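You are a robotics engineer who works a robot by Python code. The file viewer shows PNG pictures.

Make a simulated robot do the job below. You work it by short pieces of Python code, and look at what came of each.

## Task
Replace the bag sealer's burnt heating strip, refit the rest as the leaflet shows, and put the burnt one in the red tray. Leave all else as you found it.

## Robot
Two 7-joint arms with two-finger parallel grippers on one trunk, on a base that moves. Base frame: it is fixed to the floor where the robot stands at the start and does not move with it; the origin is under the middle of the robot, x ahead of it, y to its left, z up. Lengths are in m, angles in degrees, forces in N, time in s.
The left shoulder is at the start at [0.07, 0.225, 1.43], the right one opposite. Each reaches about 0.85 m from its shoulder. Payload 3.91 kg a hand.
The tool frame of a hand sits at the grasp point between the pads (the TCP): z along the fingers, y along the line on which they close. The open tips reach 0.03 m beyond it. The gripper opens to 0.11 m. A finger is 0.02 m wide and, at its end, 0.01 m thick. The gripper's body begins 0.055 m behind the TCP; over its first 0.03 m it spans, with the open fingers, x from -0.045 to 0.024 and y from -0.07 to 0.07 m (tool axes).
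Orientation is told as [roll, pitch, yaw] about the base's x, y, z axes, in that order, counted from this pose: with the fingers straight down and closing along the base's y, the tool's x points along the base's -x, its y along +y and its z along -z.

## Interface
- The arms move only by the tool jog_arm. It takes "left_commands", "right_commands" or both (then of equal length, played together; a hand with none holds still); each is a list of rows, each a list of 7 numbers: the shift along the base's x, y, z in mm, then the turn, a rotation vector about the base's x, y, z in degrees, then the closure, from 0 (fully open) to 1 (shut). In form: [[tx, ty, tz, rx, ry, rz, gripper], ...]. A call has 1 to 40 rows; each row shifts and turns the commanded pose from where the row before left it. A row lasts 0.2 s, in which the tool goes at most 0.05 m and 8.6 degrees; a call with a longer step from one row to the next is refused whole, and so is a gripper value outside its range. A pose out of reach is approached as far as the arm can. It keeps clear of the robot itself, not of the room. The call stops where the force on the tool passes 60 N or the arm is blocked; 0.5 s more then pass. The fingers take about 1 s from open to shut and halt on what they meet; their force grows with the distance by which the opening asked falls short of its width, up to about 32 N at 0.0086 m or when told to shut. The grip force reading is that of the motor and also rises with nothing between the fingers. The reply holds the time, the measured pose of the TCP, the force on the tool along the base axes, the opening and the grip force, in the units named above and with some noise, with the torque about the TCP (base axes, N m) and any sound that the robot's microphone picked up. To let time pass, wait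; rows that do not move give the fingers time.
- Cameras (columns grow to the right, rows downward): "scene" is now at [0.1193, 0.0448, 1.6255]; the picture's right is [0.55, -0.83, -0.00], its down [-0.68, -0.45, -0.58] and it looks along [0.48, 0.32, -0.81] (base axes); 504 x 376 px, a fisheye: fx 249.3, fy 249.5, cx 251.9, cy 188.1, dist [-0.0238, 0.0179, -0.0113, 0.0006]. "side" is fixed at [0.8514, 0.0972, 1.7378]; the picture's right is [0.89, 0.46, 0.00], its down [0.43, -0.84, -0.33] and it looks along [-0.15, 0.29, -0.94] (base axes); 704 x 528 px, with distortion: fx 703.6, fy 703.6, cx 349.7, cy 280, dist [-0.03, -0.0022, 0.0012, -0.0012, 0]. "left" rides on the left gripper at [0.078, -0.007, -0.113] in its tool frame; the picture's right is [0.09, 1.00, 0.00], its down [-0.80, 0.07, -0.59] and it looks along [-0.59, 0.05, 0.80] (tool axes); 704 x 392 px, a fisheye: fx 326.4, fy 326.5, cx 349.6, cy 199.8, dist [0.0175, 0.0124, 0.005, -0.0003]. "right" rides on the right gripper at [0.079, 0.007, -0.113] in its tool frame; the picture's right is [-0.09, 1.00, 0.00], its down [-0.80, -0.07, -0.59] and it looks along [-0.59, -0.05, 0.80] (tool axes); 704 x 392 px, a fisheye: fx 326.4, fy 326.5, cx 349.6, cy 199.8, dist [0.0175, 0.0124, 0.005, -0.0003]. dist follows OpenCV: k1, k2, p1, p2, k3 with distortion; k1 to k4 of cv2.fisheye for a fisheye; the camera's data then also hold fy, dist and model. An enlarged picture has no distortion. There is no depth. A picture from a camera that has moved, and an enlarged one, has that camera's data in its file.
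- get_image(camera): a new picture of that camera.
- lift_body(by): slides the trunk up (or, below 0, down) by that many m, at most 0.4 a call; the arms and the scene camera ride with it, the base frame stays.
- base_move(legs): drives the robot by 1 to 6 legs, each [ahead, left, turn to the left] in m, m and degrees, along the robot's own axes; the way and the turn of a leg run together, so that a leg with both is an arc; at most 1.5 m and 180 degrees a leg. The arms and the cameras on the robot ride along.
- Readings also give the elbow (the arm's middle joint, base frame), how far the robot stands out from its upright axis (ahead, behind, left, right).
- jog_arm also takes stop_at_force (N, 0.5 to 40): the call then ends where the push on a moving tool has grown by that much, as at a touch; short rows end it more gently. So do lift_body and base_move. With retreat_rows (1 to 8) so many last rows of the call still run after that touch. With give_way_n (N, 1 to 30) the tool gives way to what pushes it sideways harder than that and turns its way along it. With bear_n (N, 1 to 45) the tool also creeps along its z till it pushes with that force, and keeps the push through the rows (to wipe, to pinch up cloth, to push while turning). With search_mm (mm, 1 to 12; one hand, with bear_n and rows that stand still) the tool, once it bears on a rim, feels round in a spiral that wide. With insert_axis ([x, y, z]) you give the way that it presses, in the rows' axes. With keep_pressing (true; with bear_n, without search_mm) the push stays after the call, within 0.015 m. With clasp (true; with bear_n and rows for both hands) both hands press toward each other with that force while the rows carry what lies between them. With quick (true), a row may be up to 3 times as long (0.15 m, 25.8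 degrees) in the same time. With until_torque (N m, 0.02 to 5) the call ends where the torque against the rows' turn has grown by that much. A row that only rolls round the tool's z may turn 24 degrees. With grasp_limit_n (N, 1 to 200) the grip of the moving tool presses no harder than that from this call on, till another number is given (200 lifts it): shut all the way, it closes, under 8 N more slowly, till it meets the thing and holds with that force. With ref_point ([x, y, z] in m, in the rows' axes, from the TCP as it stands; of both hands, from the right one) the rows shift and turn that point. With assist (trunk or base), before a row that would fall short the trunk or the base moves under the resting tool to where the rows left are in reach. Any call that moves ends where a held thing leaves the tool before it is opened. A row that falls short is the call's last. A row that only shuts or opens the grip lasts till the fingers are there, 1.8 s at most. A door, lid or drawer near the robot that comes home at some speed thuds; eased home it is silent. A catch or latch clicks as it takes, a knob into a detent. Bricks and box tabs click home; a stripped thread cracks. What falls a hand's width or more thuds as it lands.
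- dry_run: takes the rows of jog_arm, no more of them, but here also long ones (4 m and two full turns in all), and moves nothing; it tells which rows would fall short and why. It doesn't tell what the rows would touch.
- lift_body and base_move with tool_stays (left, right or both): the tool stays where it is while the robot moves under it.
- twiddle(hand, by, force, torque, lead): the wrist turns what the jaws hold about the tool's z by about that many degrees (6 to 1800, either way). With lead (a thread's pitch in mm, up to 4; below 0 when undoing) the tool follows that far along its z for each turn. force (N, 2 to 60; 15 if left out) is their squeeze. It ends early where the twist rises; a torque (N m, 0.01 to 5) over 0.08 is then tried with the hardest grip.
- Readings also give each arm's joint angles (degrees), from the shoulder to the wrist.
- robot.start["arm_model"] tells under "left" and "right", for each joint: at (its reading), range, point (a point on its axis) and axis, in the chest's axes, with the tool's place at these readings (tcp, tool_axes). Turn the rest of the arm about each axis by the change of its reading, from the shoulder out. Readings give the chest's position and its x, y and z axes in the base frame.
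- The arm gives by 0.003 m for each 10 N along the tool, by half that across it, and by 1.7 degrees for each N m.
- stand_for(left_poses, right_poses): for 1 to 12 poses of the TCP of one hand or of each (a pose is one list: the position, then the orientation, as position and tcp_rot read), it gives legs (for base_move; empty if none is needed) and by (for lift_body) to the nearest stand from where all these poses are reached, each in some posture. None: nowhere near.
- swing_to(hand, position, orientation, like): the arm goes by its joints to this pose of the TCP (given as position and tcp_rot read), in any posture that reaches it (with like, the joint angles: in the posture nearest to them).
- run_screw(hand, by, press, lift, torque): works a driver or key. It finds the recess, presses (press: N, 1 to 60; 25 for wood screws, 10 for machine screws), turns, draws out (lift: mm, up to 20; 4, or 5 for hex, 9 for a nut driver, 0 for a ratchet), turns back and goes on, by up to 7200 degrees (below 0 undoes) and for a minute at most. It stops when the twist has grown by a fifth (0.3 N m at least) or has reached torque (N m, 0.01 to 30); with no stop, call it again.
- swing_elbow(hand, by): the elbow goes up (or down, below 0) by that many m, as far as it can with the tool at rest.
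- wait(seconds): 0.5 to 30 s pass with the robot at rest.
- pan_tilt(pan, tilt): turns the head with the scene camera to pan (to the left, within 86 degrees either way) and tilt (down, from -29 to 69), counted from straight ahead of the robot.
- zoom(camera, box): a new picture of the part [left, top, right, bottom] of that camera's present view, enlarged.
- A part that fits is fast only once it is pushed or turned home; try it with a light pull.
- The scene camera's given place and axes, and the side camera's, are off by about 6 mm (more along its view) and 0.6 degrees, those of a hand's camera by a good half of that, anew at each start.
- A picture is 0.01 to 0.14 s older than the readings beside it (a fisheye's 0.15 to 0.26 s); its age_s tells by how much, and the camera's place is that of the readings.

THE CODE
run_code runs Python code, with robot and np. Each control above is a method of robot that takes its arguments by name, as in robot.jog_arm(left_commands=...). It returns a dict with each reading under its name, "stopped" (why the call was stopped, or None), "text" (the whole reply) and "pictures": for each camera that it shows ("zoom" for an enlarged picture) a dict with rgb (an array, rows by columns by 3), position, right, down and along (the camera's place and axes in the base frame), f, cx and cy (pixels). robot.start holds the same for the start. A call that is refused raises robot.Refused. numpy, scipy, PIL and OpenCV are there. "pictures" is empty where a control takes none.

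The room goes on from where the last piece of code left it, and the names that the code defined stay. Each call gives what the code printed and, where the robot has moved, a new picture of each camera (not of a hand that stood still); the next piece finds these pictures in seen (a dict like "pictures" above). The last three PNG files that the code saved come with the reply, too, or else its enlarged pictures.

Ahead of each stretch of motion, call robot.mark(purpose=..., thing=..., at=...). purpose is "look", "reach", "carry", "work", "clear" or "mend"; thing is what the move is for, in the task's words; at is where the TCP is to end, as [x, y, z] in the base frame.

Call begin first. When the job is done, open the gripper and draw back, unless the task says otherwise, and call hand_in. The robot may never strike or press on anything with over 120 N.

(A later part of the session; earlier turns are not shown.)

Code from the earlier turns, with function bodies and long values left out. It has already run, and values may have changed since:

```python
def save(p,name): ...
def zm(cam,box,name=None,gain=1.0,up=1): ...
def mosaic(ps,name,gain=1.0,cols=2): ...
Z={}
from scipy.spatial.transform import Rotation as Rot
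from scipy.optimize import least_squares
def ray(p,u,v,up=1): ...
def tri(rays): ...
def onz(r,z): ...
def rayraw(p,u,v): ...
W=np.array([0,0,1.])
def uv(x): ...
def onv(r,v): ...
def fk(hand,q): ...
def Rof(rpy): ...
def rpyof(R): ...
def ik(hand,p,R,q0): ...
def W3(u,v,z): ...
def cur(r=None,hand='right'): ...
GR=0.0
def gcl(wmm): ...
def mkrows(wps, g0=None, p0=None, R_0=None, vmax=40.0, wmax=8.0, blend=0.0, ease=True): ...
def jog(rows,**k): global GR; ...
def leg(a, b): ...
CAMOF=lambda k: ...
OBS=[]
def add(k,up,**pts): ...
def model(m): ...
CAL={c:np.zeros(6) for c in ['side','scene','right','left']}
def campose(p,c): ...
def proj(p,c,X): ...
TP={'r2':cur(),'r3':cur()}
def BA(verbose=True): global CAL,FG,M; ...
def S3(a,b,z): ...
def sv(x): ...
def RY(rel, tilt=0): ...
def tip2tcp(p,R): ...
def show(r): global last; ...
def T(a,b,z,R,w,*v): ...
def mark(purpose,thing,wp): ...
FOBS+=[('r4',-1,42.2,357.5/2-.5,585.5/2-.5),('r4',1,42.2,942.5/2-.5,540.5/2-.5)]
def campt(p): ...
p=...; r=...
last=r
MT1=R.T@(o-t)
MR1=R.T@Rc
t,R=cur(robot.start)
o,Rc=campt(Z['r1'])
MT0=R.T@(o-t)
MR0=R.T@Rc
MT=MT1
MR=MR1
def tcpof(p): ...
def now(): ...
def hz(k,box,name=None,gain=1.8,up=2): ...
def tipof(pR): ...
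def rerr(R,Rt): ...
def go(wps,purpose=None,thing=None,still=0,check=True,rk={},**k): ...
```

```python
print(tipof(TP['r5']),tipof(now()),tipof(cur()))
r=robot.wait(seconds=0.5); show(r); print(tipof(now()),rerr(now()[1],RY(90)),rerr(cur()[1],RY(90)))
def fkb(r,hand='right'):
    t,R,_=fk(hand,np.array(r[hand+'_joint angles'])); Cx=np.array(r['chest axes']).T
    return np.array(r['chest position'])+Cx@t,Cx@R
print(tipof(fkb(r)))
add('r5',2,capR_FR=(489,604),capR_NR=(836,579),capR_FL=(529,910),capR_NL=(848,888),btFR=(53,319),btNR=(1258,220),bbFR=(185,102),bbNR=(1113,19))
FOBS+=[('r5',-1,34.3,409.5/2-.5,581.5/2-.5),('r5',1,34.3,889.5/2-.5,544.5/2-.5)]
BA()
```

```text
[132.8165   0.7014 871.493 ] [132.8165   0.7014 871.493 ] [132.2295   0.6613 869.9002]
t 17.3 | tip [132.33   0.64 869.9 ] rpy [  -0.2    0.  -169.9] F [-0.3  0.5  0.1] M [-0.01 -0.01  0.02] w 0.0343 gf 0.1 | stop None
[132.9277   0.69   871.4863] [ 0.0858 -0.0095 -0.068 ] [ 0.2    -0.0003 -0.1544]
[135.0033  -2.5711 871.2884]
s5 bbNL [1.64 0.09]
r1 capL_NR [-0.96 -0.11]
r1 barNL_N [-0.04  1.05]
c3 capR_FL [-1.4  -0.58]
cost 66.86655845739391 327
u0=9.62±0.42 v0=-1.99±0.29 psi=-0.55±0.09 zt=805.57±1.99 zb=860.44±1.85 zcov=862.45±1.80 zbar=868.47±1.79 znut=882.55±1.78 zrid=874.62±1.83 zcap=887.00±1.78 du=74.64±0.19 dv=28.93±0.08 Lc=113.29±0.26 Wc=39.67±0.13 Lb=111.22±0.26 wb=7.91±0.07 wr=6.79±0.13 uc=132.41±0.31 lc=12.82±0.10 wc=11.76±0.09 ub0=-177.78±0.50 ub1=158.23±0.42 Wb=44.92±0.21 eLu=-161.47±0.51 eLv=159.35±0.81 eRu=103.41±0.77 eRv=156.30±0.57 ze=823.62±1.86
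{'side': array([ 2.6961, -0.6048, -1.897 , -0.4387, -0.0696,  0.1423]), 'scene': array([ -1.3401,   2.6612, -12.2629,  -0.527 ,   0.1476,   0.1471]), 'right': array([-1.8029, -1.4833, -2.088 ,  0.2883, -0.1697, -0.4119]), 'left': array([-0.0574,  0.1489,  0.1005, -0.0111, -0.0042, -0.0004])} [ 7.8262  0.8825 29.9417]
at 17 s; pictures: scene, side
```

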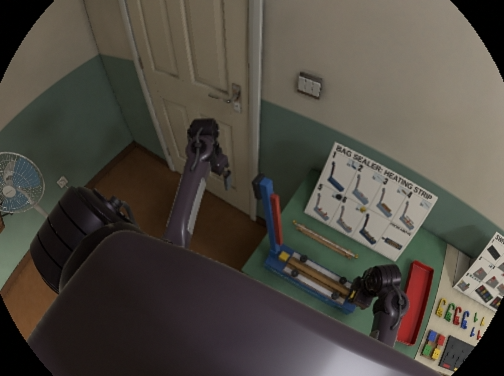

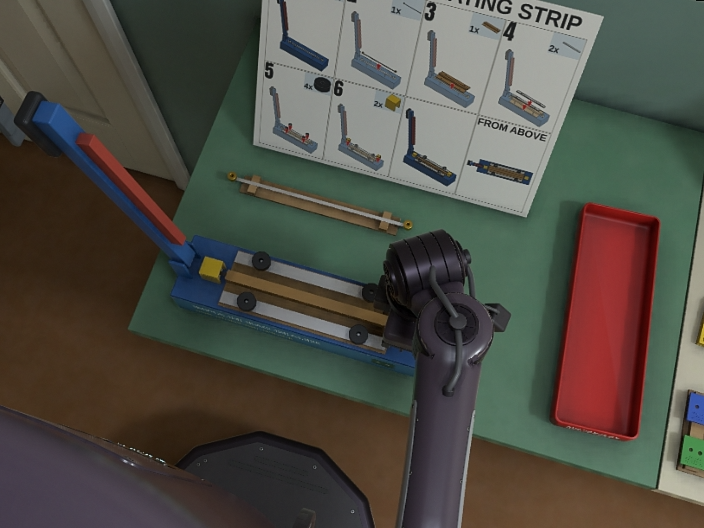

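```python
import copy
RD={'r1':cur(robot.start),'r2':(np.array([0.8548,0.362,0.9885]),Rof([0.2,0.2,-169.3])),'r4':(np.array([0.8125,0.3371,0.9352]),Rof([0.1,0.2,-169.8])),'r5':cur()}
RD['r3']=RD['r2']
Zk=dict(Z); TPk=dict(TP)
for k,(t,R) in RD.items():
    p=dict(Z[k]); Rc=R@MR; p['position']=t+R@MT; p['right'],p['down'],p['along']=Rc.T; Z[k]=p; TP[k]=(t,R)
    print(k,(tipof((t,R))-tipof(tcpof(Zk[k]))).round(2),rerr(R,tcpof(Zk[k])[1]).round(2))
BA()
Z.update(Zk); TP.update(TPk); BA(False)
```

```text
r1 [-0.21 -0.47 -0.77] [-0.04  0.02  0.02]
r2 [ 1.73 -1.83 -1.49] [-0.2  -0.06 -0.  ]
r4 [-0.05  0.21  0.15] [0.02 0.03 0.02]
r5 [-0.49 -0.06 -1.59] [ 0.12  0.   -0.08]
r3 [ 1.73 -1.83 -1.49] [-0.2  -0.06 -0.  ]
s5 bbNL [ 1.62 -0.02]
r1 capL_NR [-0.98 -0.09]
r1 barNL_N [-0.05  1.03]
c3 capR_FL [-1.4  -0.57]
cost 64.66079076648627 327
u0=10.03±0.44 v0=-2.31±0.26 psi=-0.59±0.09 zt=804.88±2.02 zb=859.63±1.87 zcov=861.66±1.82 zbar=867.71±1.81 znut=881.89±1.81 zrid=873.89±1.86 zcap=886.27±1.81 du=74.76±0.19 dv=28.98±0.08 Lc=113.49±0.27 Wc=39.72±0.13 Lb=111.41±0.26 wb=7.91±0.07 wr=6.80±0.13 uc=132.64±0.31 lc=12.84±0.10 wc=11.78±0.09 ub0=-178.06±0.51 ub1=158.41±0.43 Wb=44.98±0.21 eLu=-161.17±0.51 eLv=159.26±0.79 eRu=104.19±0.79 eRv=156.21±0.53 ze=822.74±1.88
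{'side': array([ 2.631 , -0.8208, -2.9443, -0.4912, -0.0395,  0.1824]), 'scene': array([ -1.7586,   2.8753, -13.0044,  -0.5283,   0.1842,   0.1815]), 'right': array([-1.6612, -1.8283, -2.7634,  0.1698, -0.2262, -0.3722]), 'left': array([-0.1397,  0.1254,  0.0984, -0.0095, -0.0099, -0.0021])} [ 7.9402  0.9606 29.9605]
at 17 s; pictures: none, as the robot has not moved
```

```python
def setpose(k,t,R):
    p=dict(Z[k]); Rc=R@MR; p['cam0']=campt(Z[k]); p['position']=t+R@MT; p['right'],p['down'],p['along']=Rc.T; Z[k]=p; TP[k]=(t,R)
MT=np.array([0.07930,0.00720,-0.1126])
for k,(t,R) in RD.items(): setpose(k,t,R)
def hz(k,box,name=None,gain=1.8,up=2):
    Z[k]=zm('right',box,name,gain,up); setpose(k,*cur()); return Z[k]
BA(False); print({k:round(v,2) for k,v in M.items()}); print(tipof(cur()))
CMD=cur()
def jog(rows,**k):
    global GR,CMD
    r=robot.jog_arm(right_commands=rows,**k); GR=rows[-1][6]; show(r)
    p,R=CMD
    for x in rows: p=p+np.array(x[:3])/1000; R=Rot.from_rotvec(x[3:6],degrees=True).as_matrix()@R
    CMD=(p,R)
    if r['stopped'] or 'bear_n' in k or 'give_way_n' in k: CMD=cur()
    else: print('    read-cmd',(tipof(cur())-tipof(CMD)).round(2),rerr(cur()[1],CMD[1]).round(2),' cam-read',(tipof(now())-tipof(cur())).round(2))
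    return r
def go(wps,purpose=None,thing=None,still=0,check=True,rk={},src=None,**k):
    p0,R_0=src or cur()
    rows=mkrows(wps,p0=p0,R_0=R_0,**rk); rows+=[[0,0,0,0,0,0,rows[-1][6]]]*still
    if check:
        t=robot.dry_run(right_commands=rows)['text']
        if 'every row' not in t: raise RuntimeError(t)
    if purpose: mark(purpose,thing,wps[-1])
    return jog(rows,**k)
def D(a=0,b=0,z=0): return (S3(a,b,z)-S3(0,0,0))*1000
def row(a=0,b=0,z=0,g=None,rot=(0,0,0)): return [*map(float,D(a,b,z)),*map(float,rot),GR if g is None else g]
def mk(purpose,thing,dz=0): robot.mark(purpose=purpose,thing=thing,at=[round(float(x),4) for x in cur()[0]+[0,0,dz/1000]])
mk('reach','yellow cap')
jog([row(0,-1.0,0),row(g=1.0),row(g=1.0),row(g=1.0)],grasp_limit_n=25)
HOME={}; HOME['capR']=cur()
hz('r6',(260,75,460,275));
mk('work','yellow cap',4)
jog([row(z=1)]*4+[row()]*2,stop_at_force=9)
```

```text
{'u0': np.float64(10.03), 'v0': np.float64(-2.31), 'psi': np.float64(-0.59), 'zt': np.float64(805.03), 'zb': np.float64(859.79), 'zcov': np.float64(861.82), 'zbar': np.float64(867.87), 'znut': np.float64(882.04), 'zrid': np.float64(874.04), 'zcap': np.float64(886.43), 'du': np.float64(74.76), 'dv': np.float64(28.98), 'Lc': np.float64(113.49), 'Wc': np.float64(39.72), 'Lb': np.float64(111.41), 'wb': np.float64(7.91), 'wr': np.float64(6.8), 'uc': np.float64(132.64), 'lc': np.float64(12.84), 'wc': np.float64(11.78), 'ub0': np.float64(-178.06), 'ub1': np.float64(158.41), 'Wb': np.float64(44.98), 'eLu': np.float64(-161.17), 'eLv': np.float64(159.26), 'eRu': np.float64(104.19), 'eRv': np.float64(156.21), 'ze': np.float64(822.9)}
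[131.7092   1.4034 869.9002]
t 18.6 | tip [132.62  -0.55 869.2 ] rpy [  -0.3   -0.1 -169.9] F [ 1.2 -2.3  0. ] M [-0.01 -0.01  0.03] w 0.0233 gf 24.9 | stop None
    read-cmd [ 0.91 -0.95 -0.7 ] [ 0.1  0.1 -0. ]  cam-read [-0.78  0.75  0.69]
t 20.0 | tip [131.44   0.78 874.3 ] rpy [  -0.3   -0.1 -170. ] F [-0.2  0.   0.1] M [-0.02 -0.04  0.01] w 0.0233 gf 24.9 | stop None
    heard: pop
    read-cmd [-0.27  0.38  0.4 ] [ 0.1  0.1 -0.1]  cam-read [-0.87 -0.06  0.5 ]
at 20 s; pictures: scene, right, side, 085_zoom.png
```

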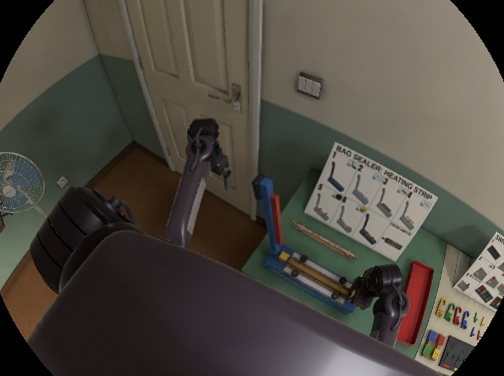

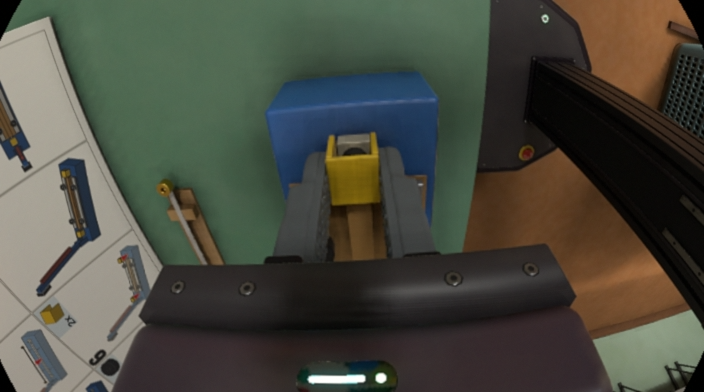

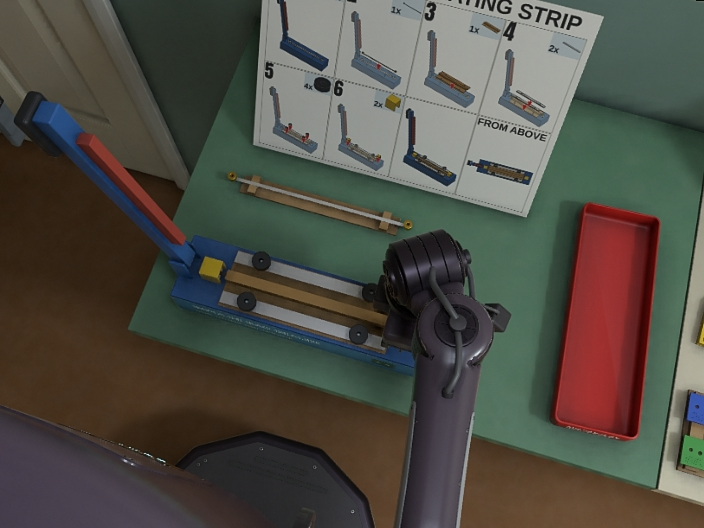

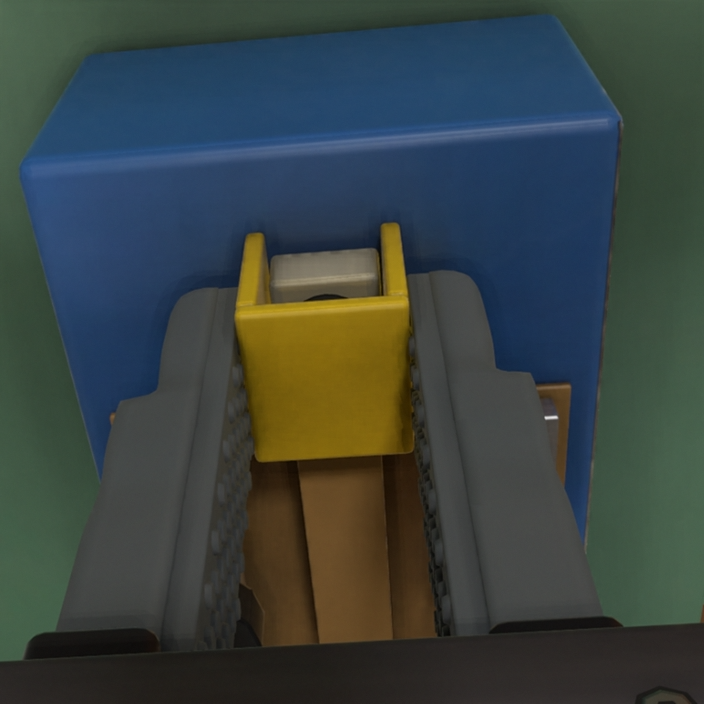

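```python
RES=[]
def jog(rows,**k):
    global GR,CMD
    r=robot.jog_arm(right_commands=rows,**k); GR=rows[-1][6]; show(r)
    p,R=CMD
    for x in rows: p=p+np.array(x[:3])/1000; R=Rot.from_rotvec(x[3:6],degrees=True).as_matrix()@R
    CMD=(p,R); a=cur(); b=now()
    if r['stopped'] or 'bear_n' in k or 'give_way_n' in k:
        CMD=((a[0]+b[0])/2,Rot.from_matrix([a[1],b[1]]).mean().as_matrix()); RES.clear(); print('    rebased',tipof(CMD).round(2))
    else:
        RES.append(((tipof(a)+tipof(b))/2-tipof(CMD)))
        print('    cmd',tipof(CMD).round(2),'read-cmd',(tipof(a)-tipof(CMD)).round(1),rerr(a[1],R).round(2),' cam-cmd',(tipof(b)-tipof(CMD)).round(1),rerr(b[1],R).round(2))
    return r
def go(wps,purpose=None,thing=None,still=0,check=True,rk={},src=None,**k):
    p0,R_0=src or CMD
    rows=mkrows(wps,p0=p0,R_0=R_0,**rk); rows+=[[0,0,0,0,0,0,rows[-1][6]]]*still
    if check:
        t=robot.dry_run(right_commands=rows)['text']
        if 'every row' not in t: raise RuntimeError(t)
    if purpose: mark(purpose,thing,wps[-1])
    return jog(rows,**k)
HOME['capR']=(CMD[0]-[0,0,0.004],CMD[1])
Rg=CMD[1]; a,b,z=tipof(CMD)
go([T(a,b,895,Rg,0,15),T(a+35,b-8,903,Rg,0,30),T(225,-35,890,Rg,0),T(275,-48,845,Rg,0),T(280,-50,821,Rg,0,20)],'carry','yellow cap')
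hz('r7',(260,75,460,275),'a.png',up=1)
```

```text
t 22.8 | tip [280.56 -50.62 820.7 ] rpy [  -0.3   -0.2 -170. ] F [-0.3 -0.9  0.5] M [ 0.   -0.05 -0.02] w 0.0233 gf 25.0 | stop None
    cmd [280. -50. 821.] read-cmd [ 0.6 -0.6 -0.3] [ 0.1  0.2 -0.1]  cam-cmd [-0.6 -0.3  2.7] [-0.01  0.2   0.07]
at 23 s; pictures: scene, right, side, a.png
```

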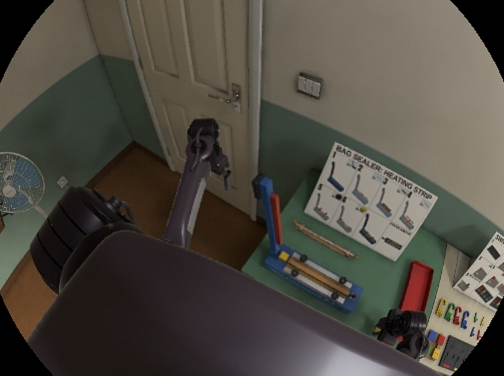

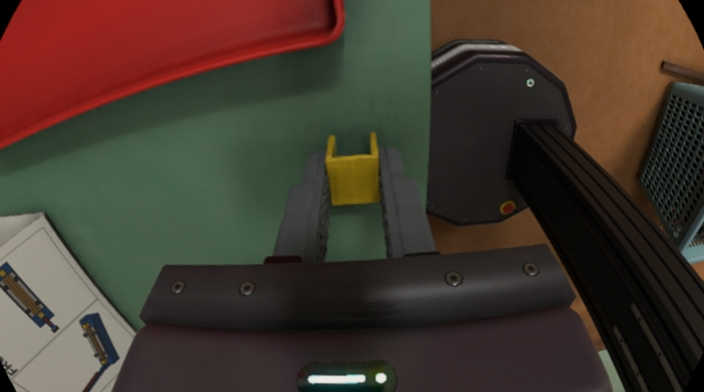

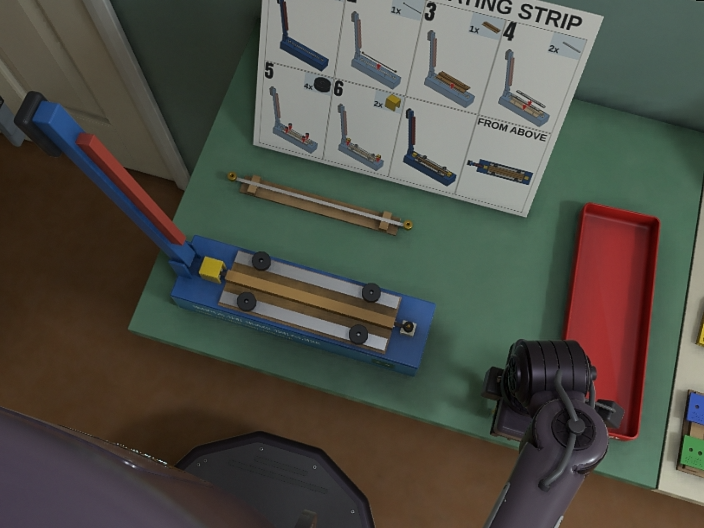

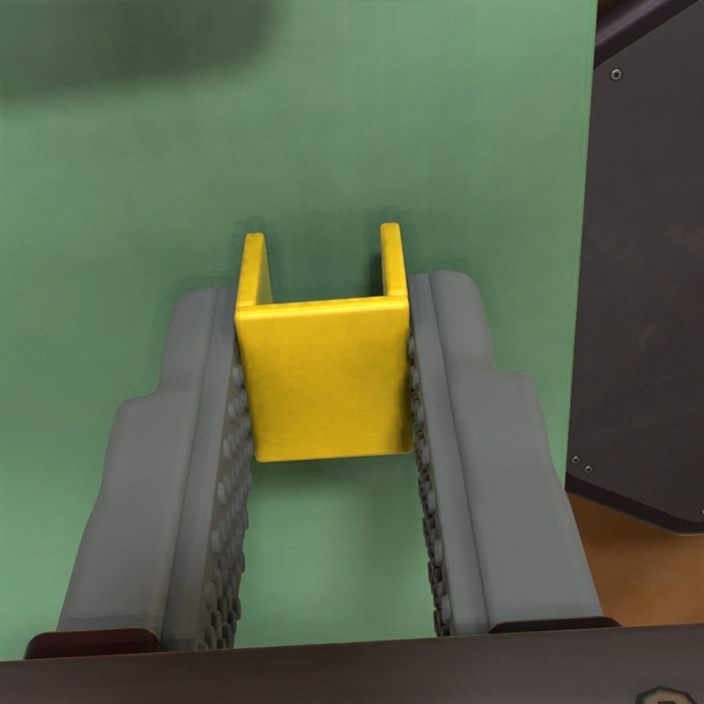

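```python
mk('carry','yellow cap',-6)
jog([row(z=-2.5),row(z=-2),row(z=-1),row(z=-0.7),row(),row(),row()],stop_at_force=8)
Z['s7']=zm('side',(350,283,467,371),'a.png',1.9,2)
```

```text
t 24.7 | tip [281.51 -51.05 814.7 ] rpy [  -0.2   -0.2 -170. ] F [-0.6  0.1  0.3] M [ 0.03  0.   -0.01] w 0.0233 gf 24.4 | stop None
    cmd [280.  -50.  814.8] read-cmd [ 1.5 -1.  -0.1] [ 0.   0.2 -0.1]  cam-cmd [-0.6 -0.7  0.9] [-0.01  0.16  0.08]
at 25 s; pictures: scene, right, side, a.png
```

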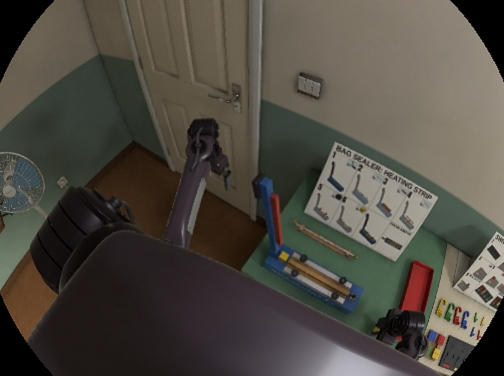

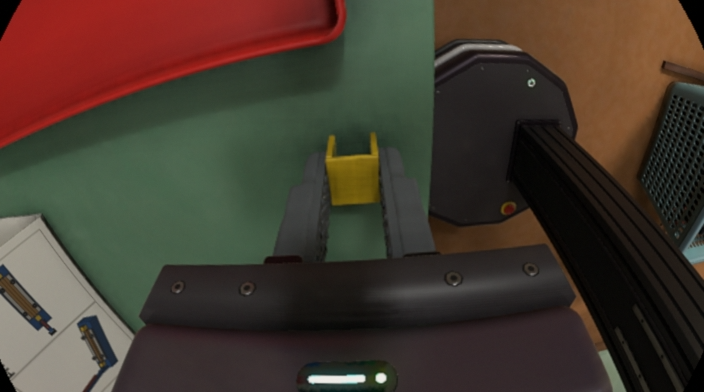

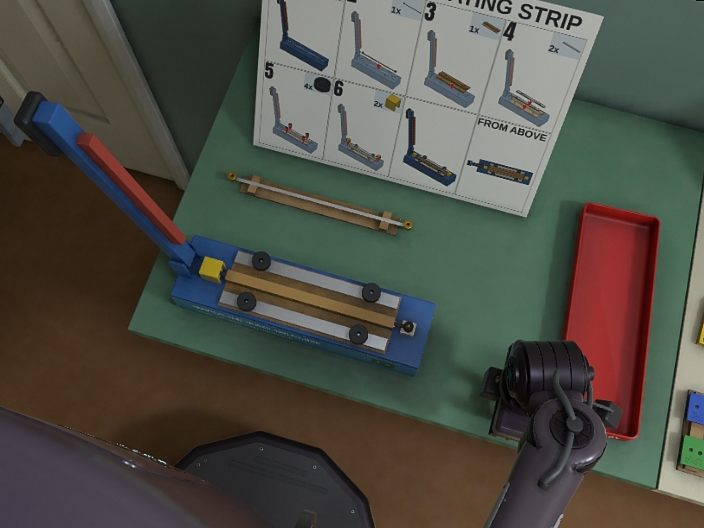

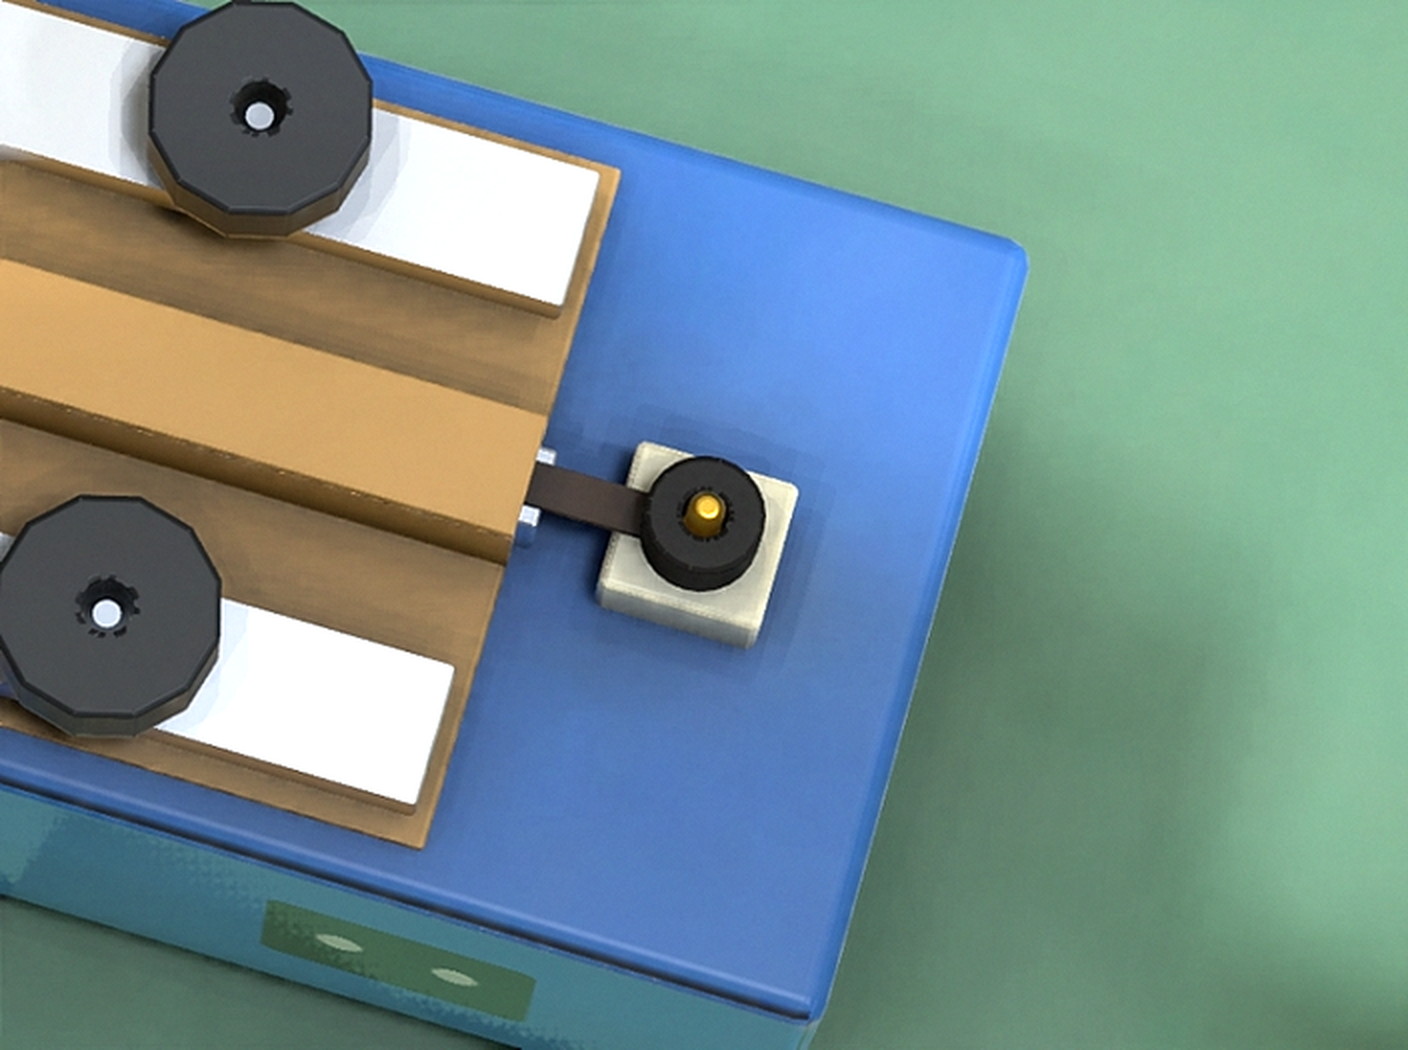

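```python
for i in range(3):
    r=jog([row(z=-1.2),row(),row(),row()])
    if r['right_force'][2]>1.2: break
```

```text
t 25.5 | tip [282.08 -50.94 814.2 ] rpy [  -0.2   -0.1 -170. ] F [-0.3  0.2 -0.3] M [0.02 0.02 0.  ] w 0.0233 gf 25.2 | stop None
    cmd [280.  -50.  813.6] read-cmd [ 2.1 -0.9  0.6] [ 0.   0.1 -0.1]  cam-cmd [-0.1 -0.5  1.7] [0.02 0.14 0.08]
t 26.4 | tip [280.56 -50.62 812.5 ] rpy [  -0.3   -0.2 -170. ] F [ 0.2 -0.5  0.8] M [ 0.    0.01 -0.01] w 0.0233 gf 24.5 | stop None
    cmd [280.  -50.  812.4] read-cmd [ 0.6 -0.6  0.1] [ 0.1  0.2 -0.1]  cam-cmd [ 0.4 -1.3  2. ] [0.05 0.2  0.06]
t 27.3 | tip [279.79 -50.68 812.5 ] rpy [  -0.3   -0.1 -170. ] F [-0.2  0.  -0.6] M [ 0.    0.   -0.02] w 0.0233 gf 24.6 | stop None
    cmd [280.  -50.  811.2] read-cmd [-0.2 -0.7  1.3] [ 0.1  0.1 -0.1]  cam-cmd [-0.1 -0.6  2.1] [0.06 0.06 0.04]
at 27 s; pictures: scene, right, side
```

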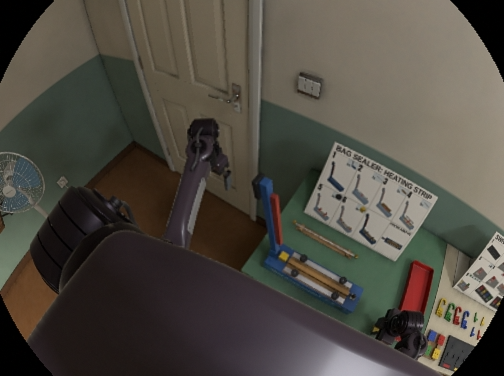

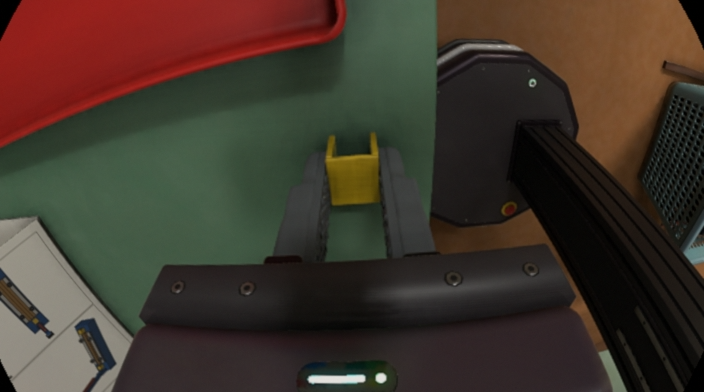

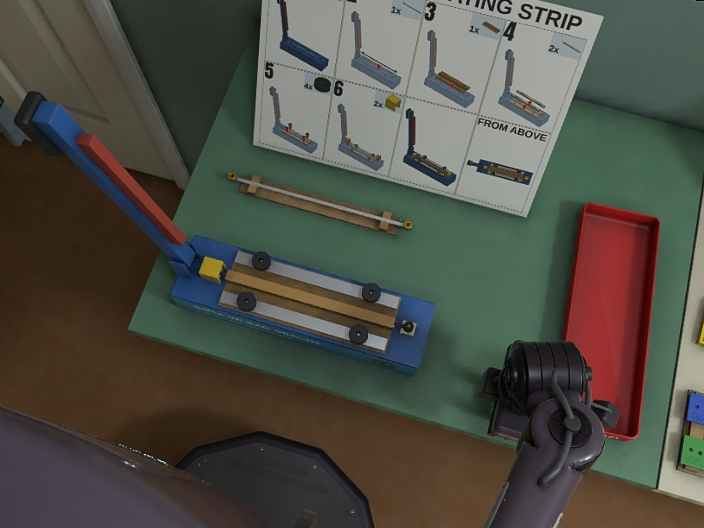

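```python
c0=tipof(CMD)
r=jog([row(z=-0.7)]*9+[row()]*2,stop_at_force=2.0)
hz('r7',(260,75,460,275),'a.png',up=1);
```

```text
t 29.1 | tip [279.92 -50.2  809.1 ] rpy [  -0.3   -0.2 -170. ] F [-0.7 -0.8  1.1] M [-0.01  0.    0.  ] w 0.0233 gf 24.7 | stop stopped in row 6 (right hand): the force on the tool changed by as much as was asked; the commanded pose now lies on the row's line, as far along as the tool got
    stopped in row 6 (right hand): the force on the tool changed by as much as was asked; the commanded pose now lies on the row's line, as far along as the tool got
    rebased [279.95 -50.26 809.93]
at 29 s; pictures: scene, side, a.png
```

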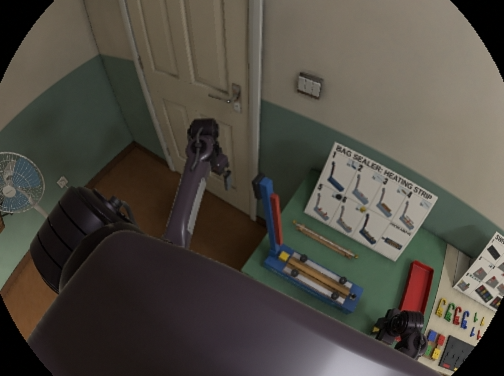

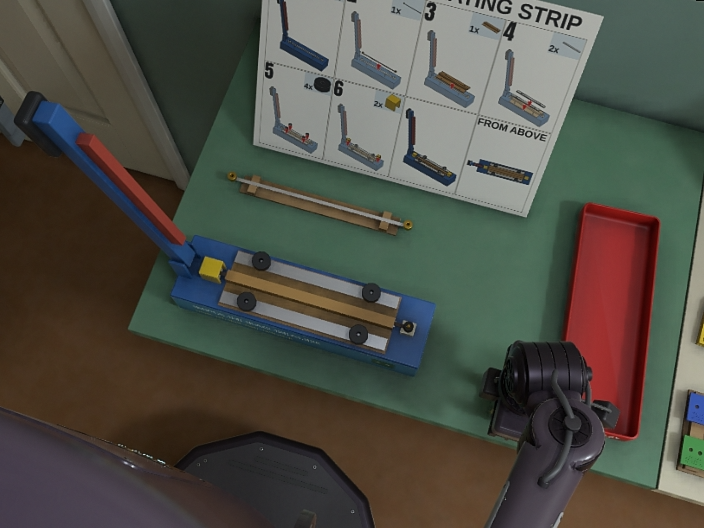

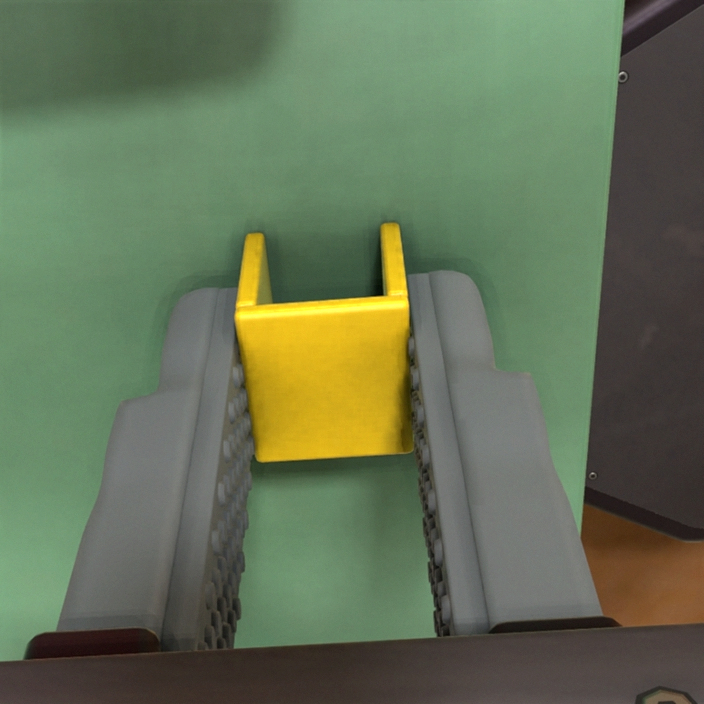

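```python
BI={'read':np.array([0.3,-0.3,0.2]),'cam':np.array([-0.3,-0.2,1.5])}
def jog(rows,**k):
    global GR,CMD
    r=robot.jog_arm(right_commands=rows,**k); show(r)
    p,R=CMD; path=[(p,R,GR)]
    for x in rows:
        for j in range(20):
            p=p+np.array(x[:3])/20000; R=Rot.from_rotvec(np.array(x[3:6])/20,degrees=True).as_matrix()@R; path.append((p,R,x[6]))
    a=cur(); b=now(); est=(a[0]-D(*BI['read'])/1000+b[0]-D(*BI['cam'])/1000)/2
    if 'bear_n' in k or 'give_way_n' in k:
        CMD=(est,Rot.from_matrix([a[1],b[1]]).mean().as_matrix()); GR=rows[-1][6]; print('    rebased',tipof(CMD).round(2))
    elif r['stopped']:
        i=int(np.argmin([np.linalg.norm(q[0]-est)+0.1*Rot.from_matrix(q[1]@b[1].T).magnitude() for q in path])); CMD=path[i][:2]; GR=path[i][2]; print('    on path',tipof(CMD).round(2))
    else:
        CMD=(p,R); GR=rows[-1][6]
    print('    cmd',tipof(CMD).round(2),'read-cmd',(tipof(a)-tipof(CMD)).round(1),rerr(a[1],CMD[1]).round(2),' cam-cmd',(tipof(b)-tipof(CMD)).round(1),rerr(b[1],CMD[1]).round(2))
    return r
def show(r):
    global last
    last=r
    p,R=cur(r); B=np.array([D(1,0,0),D(0,1,0),W])
    print('t',r['time'],'F',(B@np.array(r['right_force'])).round(1),'M',(B@np.array(r['right_moment'])).round(2),'w',r['right_grip_width'],'gf',r['right_gripper_force'])
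    for l in r['text'].split('\n'):
        if not any(l.startswith(k) for k in ['time','left_','right_','trunk','robot x','stands','chest','head','right joints']): print('   ',l)
    return r
CMD=T(280,-50,808.9,Rg,0)[:2]
PARK={'capR':CMD}
mk('clear','yellow cap',40)
jog([row(g=gcl(36))])
Rt=RY(90,24)
go([T(280,-50,845,Rg,36,25),T(245,-42,900,Rg,36),T(170,-25,925,RY(90,5),36),T(-60,-3,925,RY(90,22),36),T(-119,0,905,Rt,36,25)],'reach','yellow cap')
hz('r8',(260,75,460,275),'a.png');
Z['c4']=zm('scene',(250,190,350,290),'b.png',1.4,2)
```

```text
t 30.0 F [-0.2 -0.4  0.3] M [-0.   -0.02 -0.01] w 0.0362 gf 0.1
    cmd [280.  -50.  808.9] read-cmd [-0.2 -0.9  0.5] [ 0.   0.1 -0.1]  cam-cmd [-2.5  0.1  1.4] [0.01 0.15 0.02]
t 36.2 F [ 0.4 -0.2  0. ] M [-0.03  0.02 -0.02] w 0.0362 gf 0.2
    cmd [-119.   -0.  905.] read-cmd [ 0.4 -0.7  1.2] [0.27 0.   0.12]  cam-cmd [-1.2 -0.8  2.2] [ 0.31 -0.06  0.25]
at 36 s; pictures: scene, right, side, a.png, b.png
```

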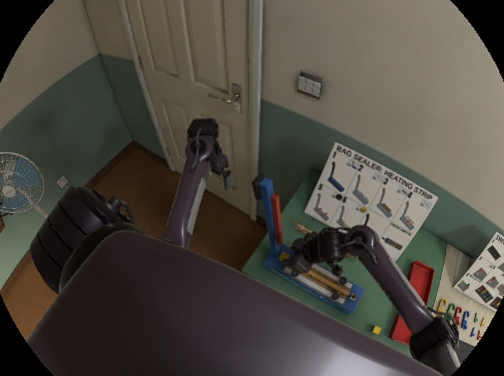

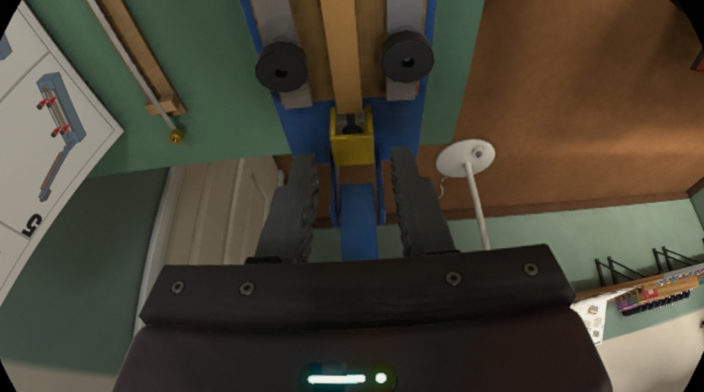

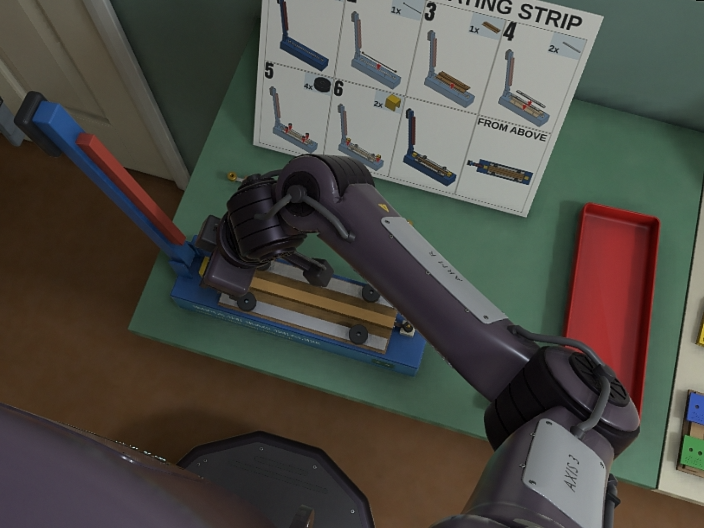

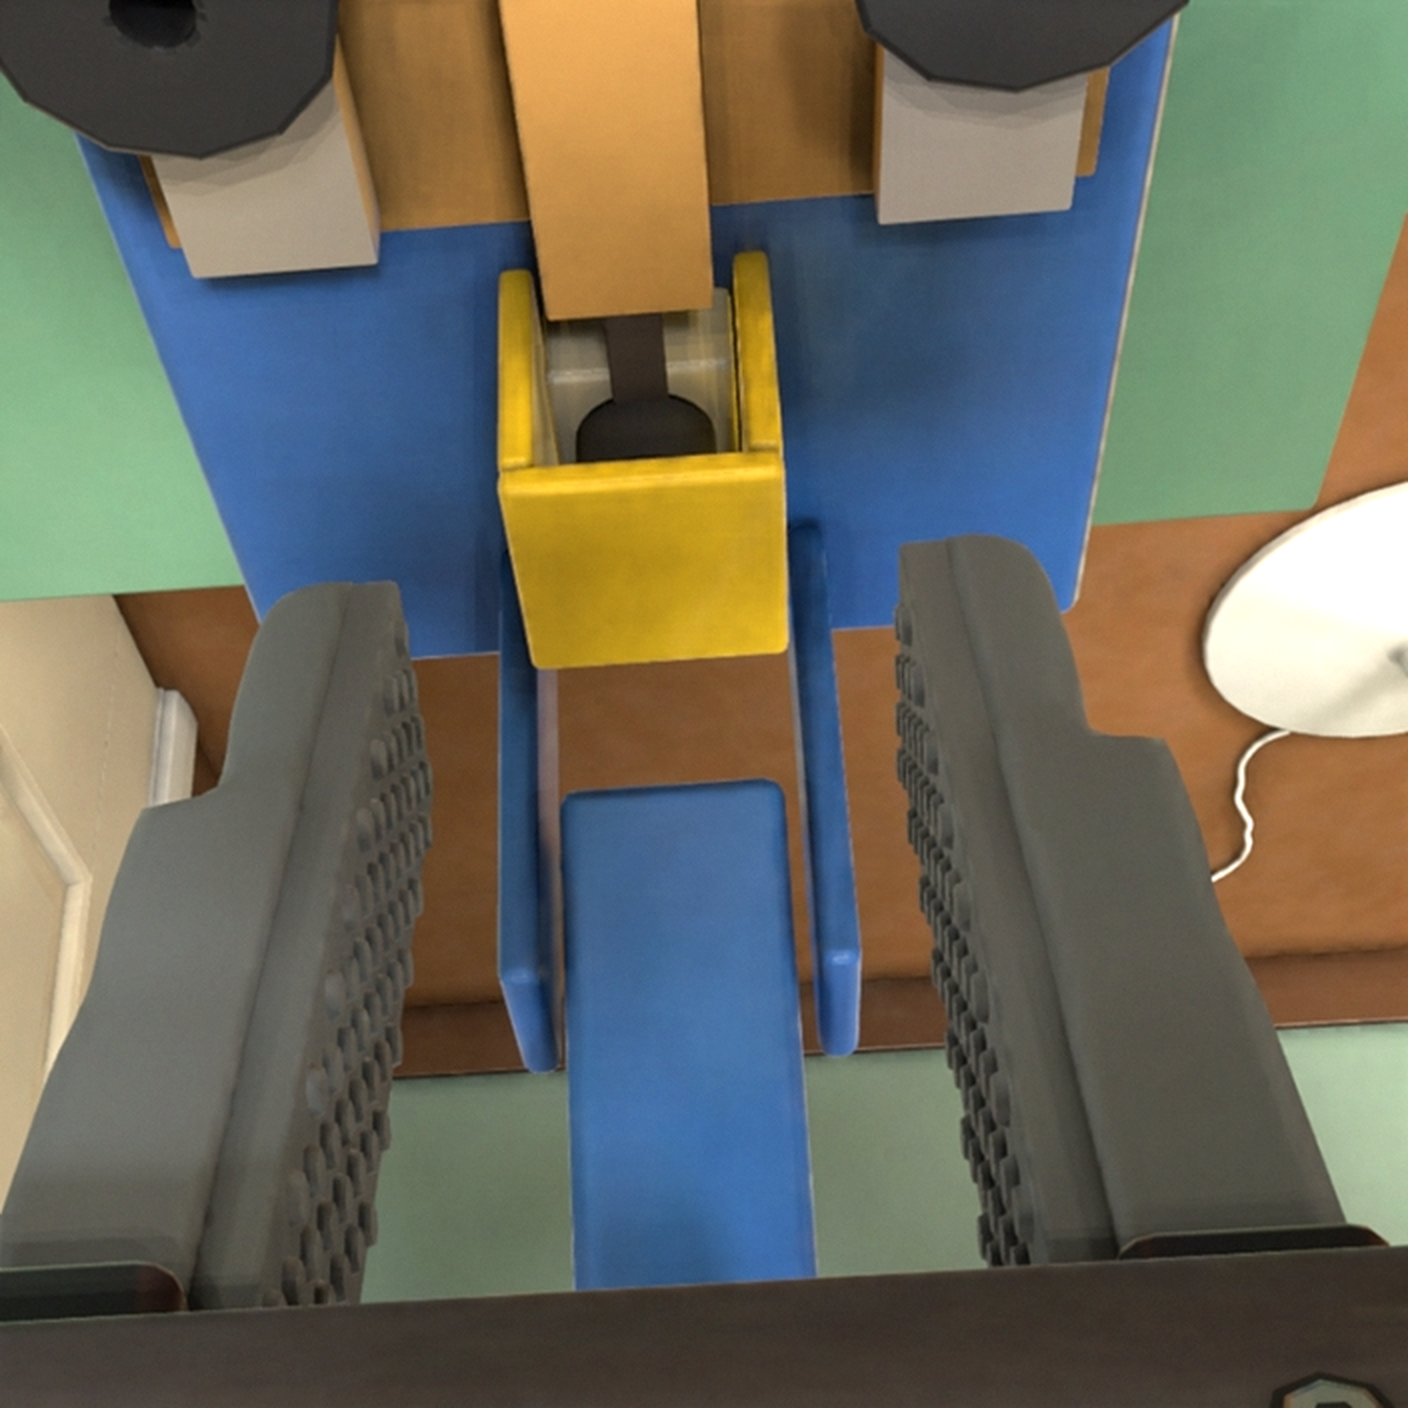

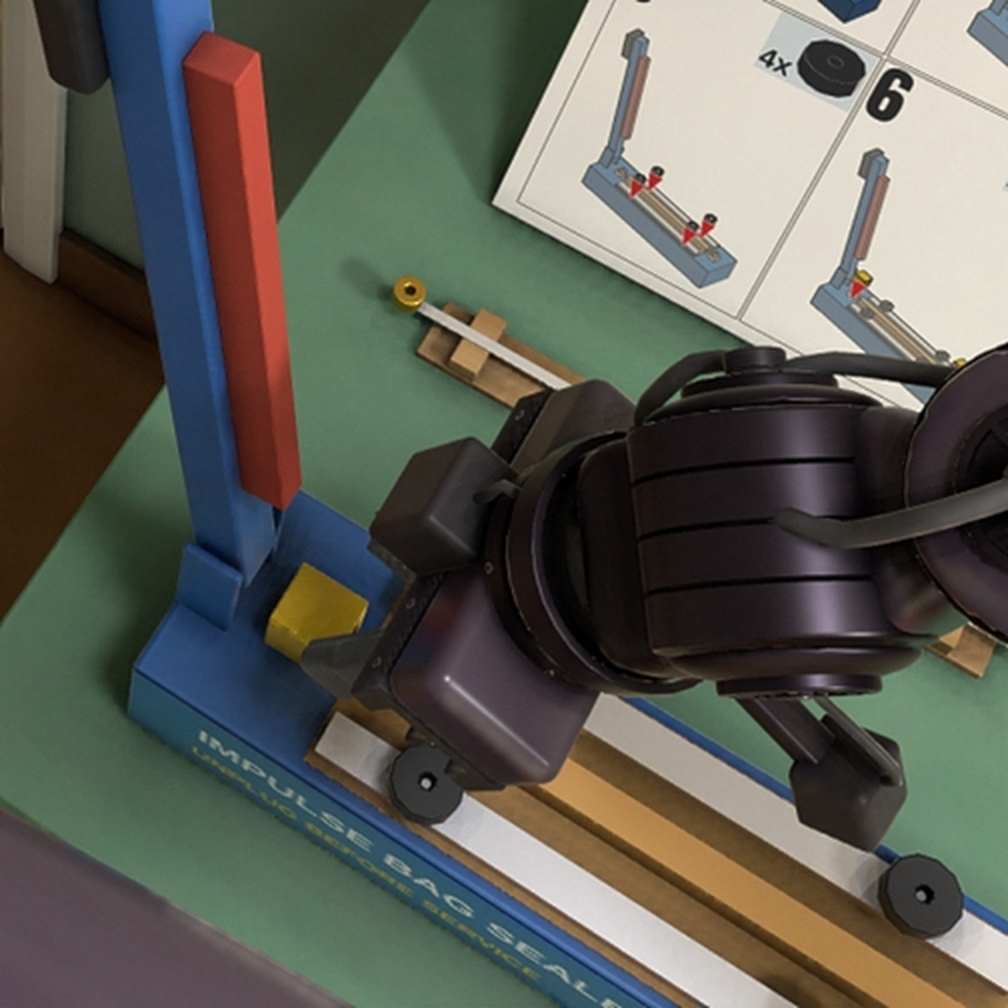

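```python
def fused(k):
    a=cur(); o,Rc=Z[k].get('cam0',None) or campt(Z[k]); R=Rc@MR.T; t=o-R@MT-np.array([0,0,0.0008])
    return (a[0]+t)/2,Rot.from_matrix([a[1],R]).mean().as_matrix()
def hz(k,box,name=None,gain=1.8,up=2):
    Z[k]=zm('right',box,name,gain,up); setpose(k,*fused(k)); return Z[k]
def setpose(k,t,R):
    p=dict(Z[k]); Rc=R@MR; p.setdefault('cam0',campt(Z[k])); p['position']=t+R@MT; p['right'],p['down'],p['along']=Rc.T; Z[k]=p; TP[k]=(t,R)
setpose('r8',*fused('r8'))
add('r8',2,barFL_F=(192,279),barFL_N=(378,264),barNL_F=(880,224),barNL_N=(1072,208),covFL=(170,247),covNL=(1094,176),ridL_F=(547,320),ridL_N=(713,307),capL_FR=(499,484),capL_NR=(785,468),capL_FL=(533,669),capL_NL=(789,652),nutFL=(155,12))
OBS[:]=[o for o in OBS if not(o[0]=='r1' and o[1]=='barNL_N')]
Mold=dict(M); BA()
def pnp(k,prior=None,sp=3.0,sr=0.15,verbose=True):
    P=model(M); P.update(EXTRA); ob=[o for o in OBS if o[0]==k]; t0,R0_=prior or TP[k]
    def pose(x): return t0+x[:3]/1000,Rot.from_rotvec(np.radians(x[3:])).as_matrix()@R0_
    def f(x):
        t,R=pose(x); p=dict(Z[k]); p['position']=t+R@MT; p['right'],p['down'],p['along']=(R@MR).T
        q,d=proj(p,CAL['right'],np.array([P[o[1]] for o in ob]))
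        return np.r_[(((q-np.array([o[2:] for o in ob]))*(d/p['f']*1000)[:,None])/0.25).ravel(),x[:3]/sp,x[3:]/sr]
    s=least_squares(f,np.zeros(6),loss='soft_l1',f_scale=2); t,R=pose(s.x)
    if verbose: print(k,'pnp tip',tipof((t,R)).round(2),'vs prior',(tipof((t,R))-tipof((t0,R0_))).round(2),rerr(R,R0_).round(2),'rms',(np.sqrt(np.mean(s.fun[:-6]**2))*.25).round(2))
    return t,R
EXTRA={}
for k in ['r2','r4','r5','r8']: pnp(k)
print(tipof(CMD))
```

```text
c1 capR_NR [0.51 1.25]
r1 capL_NR [-1.17 -0.02]
c3 capR_FL [-1.48 -0.6 ]
cost 62.760569818448076 357
u0=10.30±0.39 v0=-2.31±0.20 psi=-0.62±0.06 zt=807.14±1.64 zb=861.89±1.45 zcov=864.00±1.36 zbar=870.09±1.36 znut=884.17±1.34 zrid=876.04±1.36 zcap=888.43±1.35 du=74.91±0.17 dv=29.03±0.07 Lc=113.69±0.23 Wc=39.80±0.11 Lb=111.58±0.22 wb=7.94±0.06 wr=6.86±0.11 uc=132.84±0.26 lc=12.88±0.10 wc=11.82±0.08 ub0=-178.38±0.47 ub1=158.66±0.38 Wb=45.03±0.20 eLu=-161.02±0.47 eLv=159.49±0.60 eRu=104.74±0.65 eRv=156.29±0.47 ze=825.07±1.46
{'side': array([ 2.7057, -1.5701, -6.6245, -0.4941, -0.0219,  0.2084]), 'scene': array([ -2.1792,   1.411 , -15.9955,  -0.5205,   0.2114,   0.1978]), 'right': array([-1.6702, -1.489 , -4.7115,  0.1269, -0.2412, -0.302 ]), 'left': array([ 0.129 ,  0.7432,  0.4317, -0.0544,  0.008 ,  0.0058])} [ 7.6493  1.27   29.6904]
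r2 pnp tip [175.49  17.27 958.83] vs prior [-1.2  -0.2   0.33] [ 0.01  0.06 -0.03] rms 0.21
r4 pnp tip [131.66   0.42 904.48] vs prior [ 0.98 -0.03 -0.72] [-0.    0.04 -0.06] rms 0.12
r5 pnp tip [131.59   1.46 871.14] vs prior [ 0.15 -0.01  1.24] [-0.08  0.05 -0.  ] rms 0.29
r8 pnp tip [-119.61   -0.67  906.05] vs prior [ 0.05  0.14 -0.24] [-0.05 -0.01  0.01] rms 0.12
[-119.2711   -0.0577  905.    ]
at 36 s; pictures: none, as the robot has not moved
```

```python
Rt=RY(90,24)
go([T(-134.3,0.5,871.5,Rt,33)],'reach','yellow cap',rk=dict(vmax=15))
jog([row(g=1.0),row(g=1.0),row(g=1.0)],grasp_limit_n=25)
HOME['capL']=CMD
hz('r9',(260,75,460,275),'a.png',up=2);
mk('work','yellow cap',4)
jog([row(z=1.3)]*3+[row()]*2,stop_at_force=12)
```

```text
t 38.0 F [-0.5 -0.6 -0.1] M [-0.01 -0.01 -0.01] w 0.0334 gf 0.0
    cmd [-134.3    0.5  871.5] read-cmd [-0.3 -0.3  1.2] [-0.    0.2   0.07]  cam-cmd [-0.7  0.7  2.8] [-0.01  0.36  0.1 ]
t 39.4 F [-0.3 -0.  -0.4] M [-0.01  0.    0.01] w 0.0235 gf 23.8
    heard: pop
    cmd [-134.3    0.5  871.5] read-cmd [-0.3 -0.6  1.4] [-0.    0.2   0.07]  cam-cmd [-0.6  0.4  3.1] [0.   0.35 0.14]
t 40.6 F [-0.1 -0.4  0.5] M [-0.01 -0.05 -0.02] w 0.0235 gf 24.0
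    cmd [-134.3    0.5  875.4] read-cmd [ 0.1 -1.2  0.5] [-0.    0.3   0.17]  cam-cmd [ 0.9 -0.1  0.9] [-0.09  0.33  0.19]
at 41 s; pictures: scene, right, side, a.png
```

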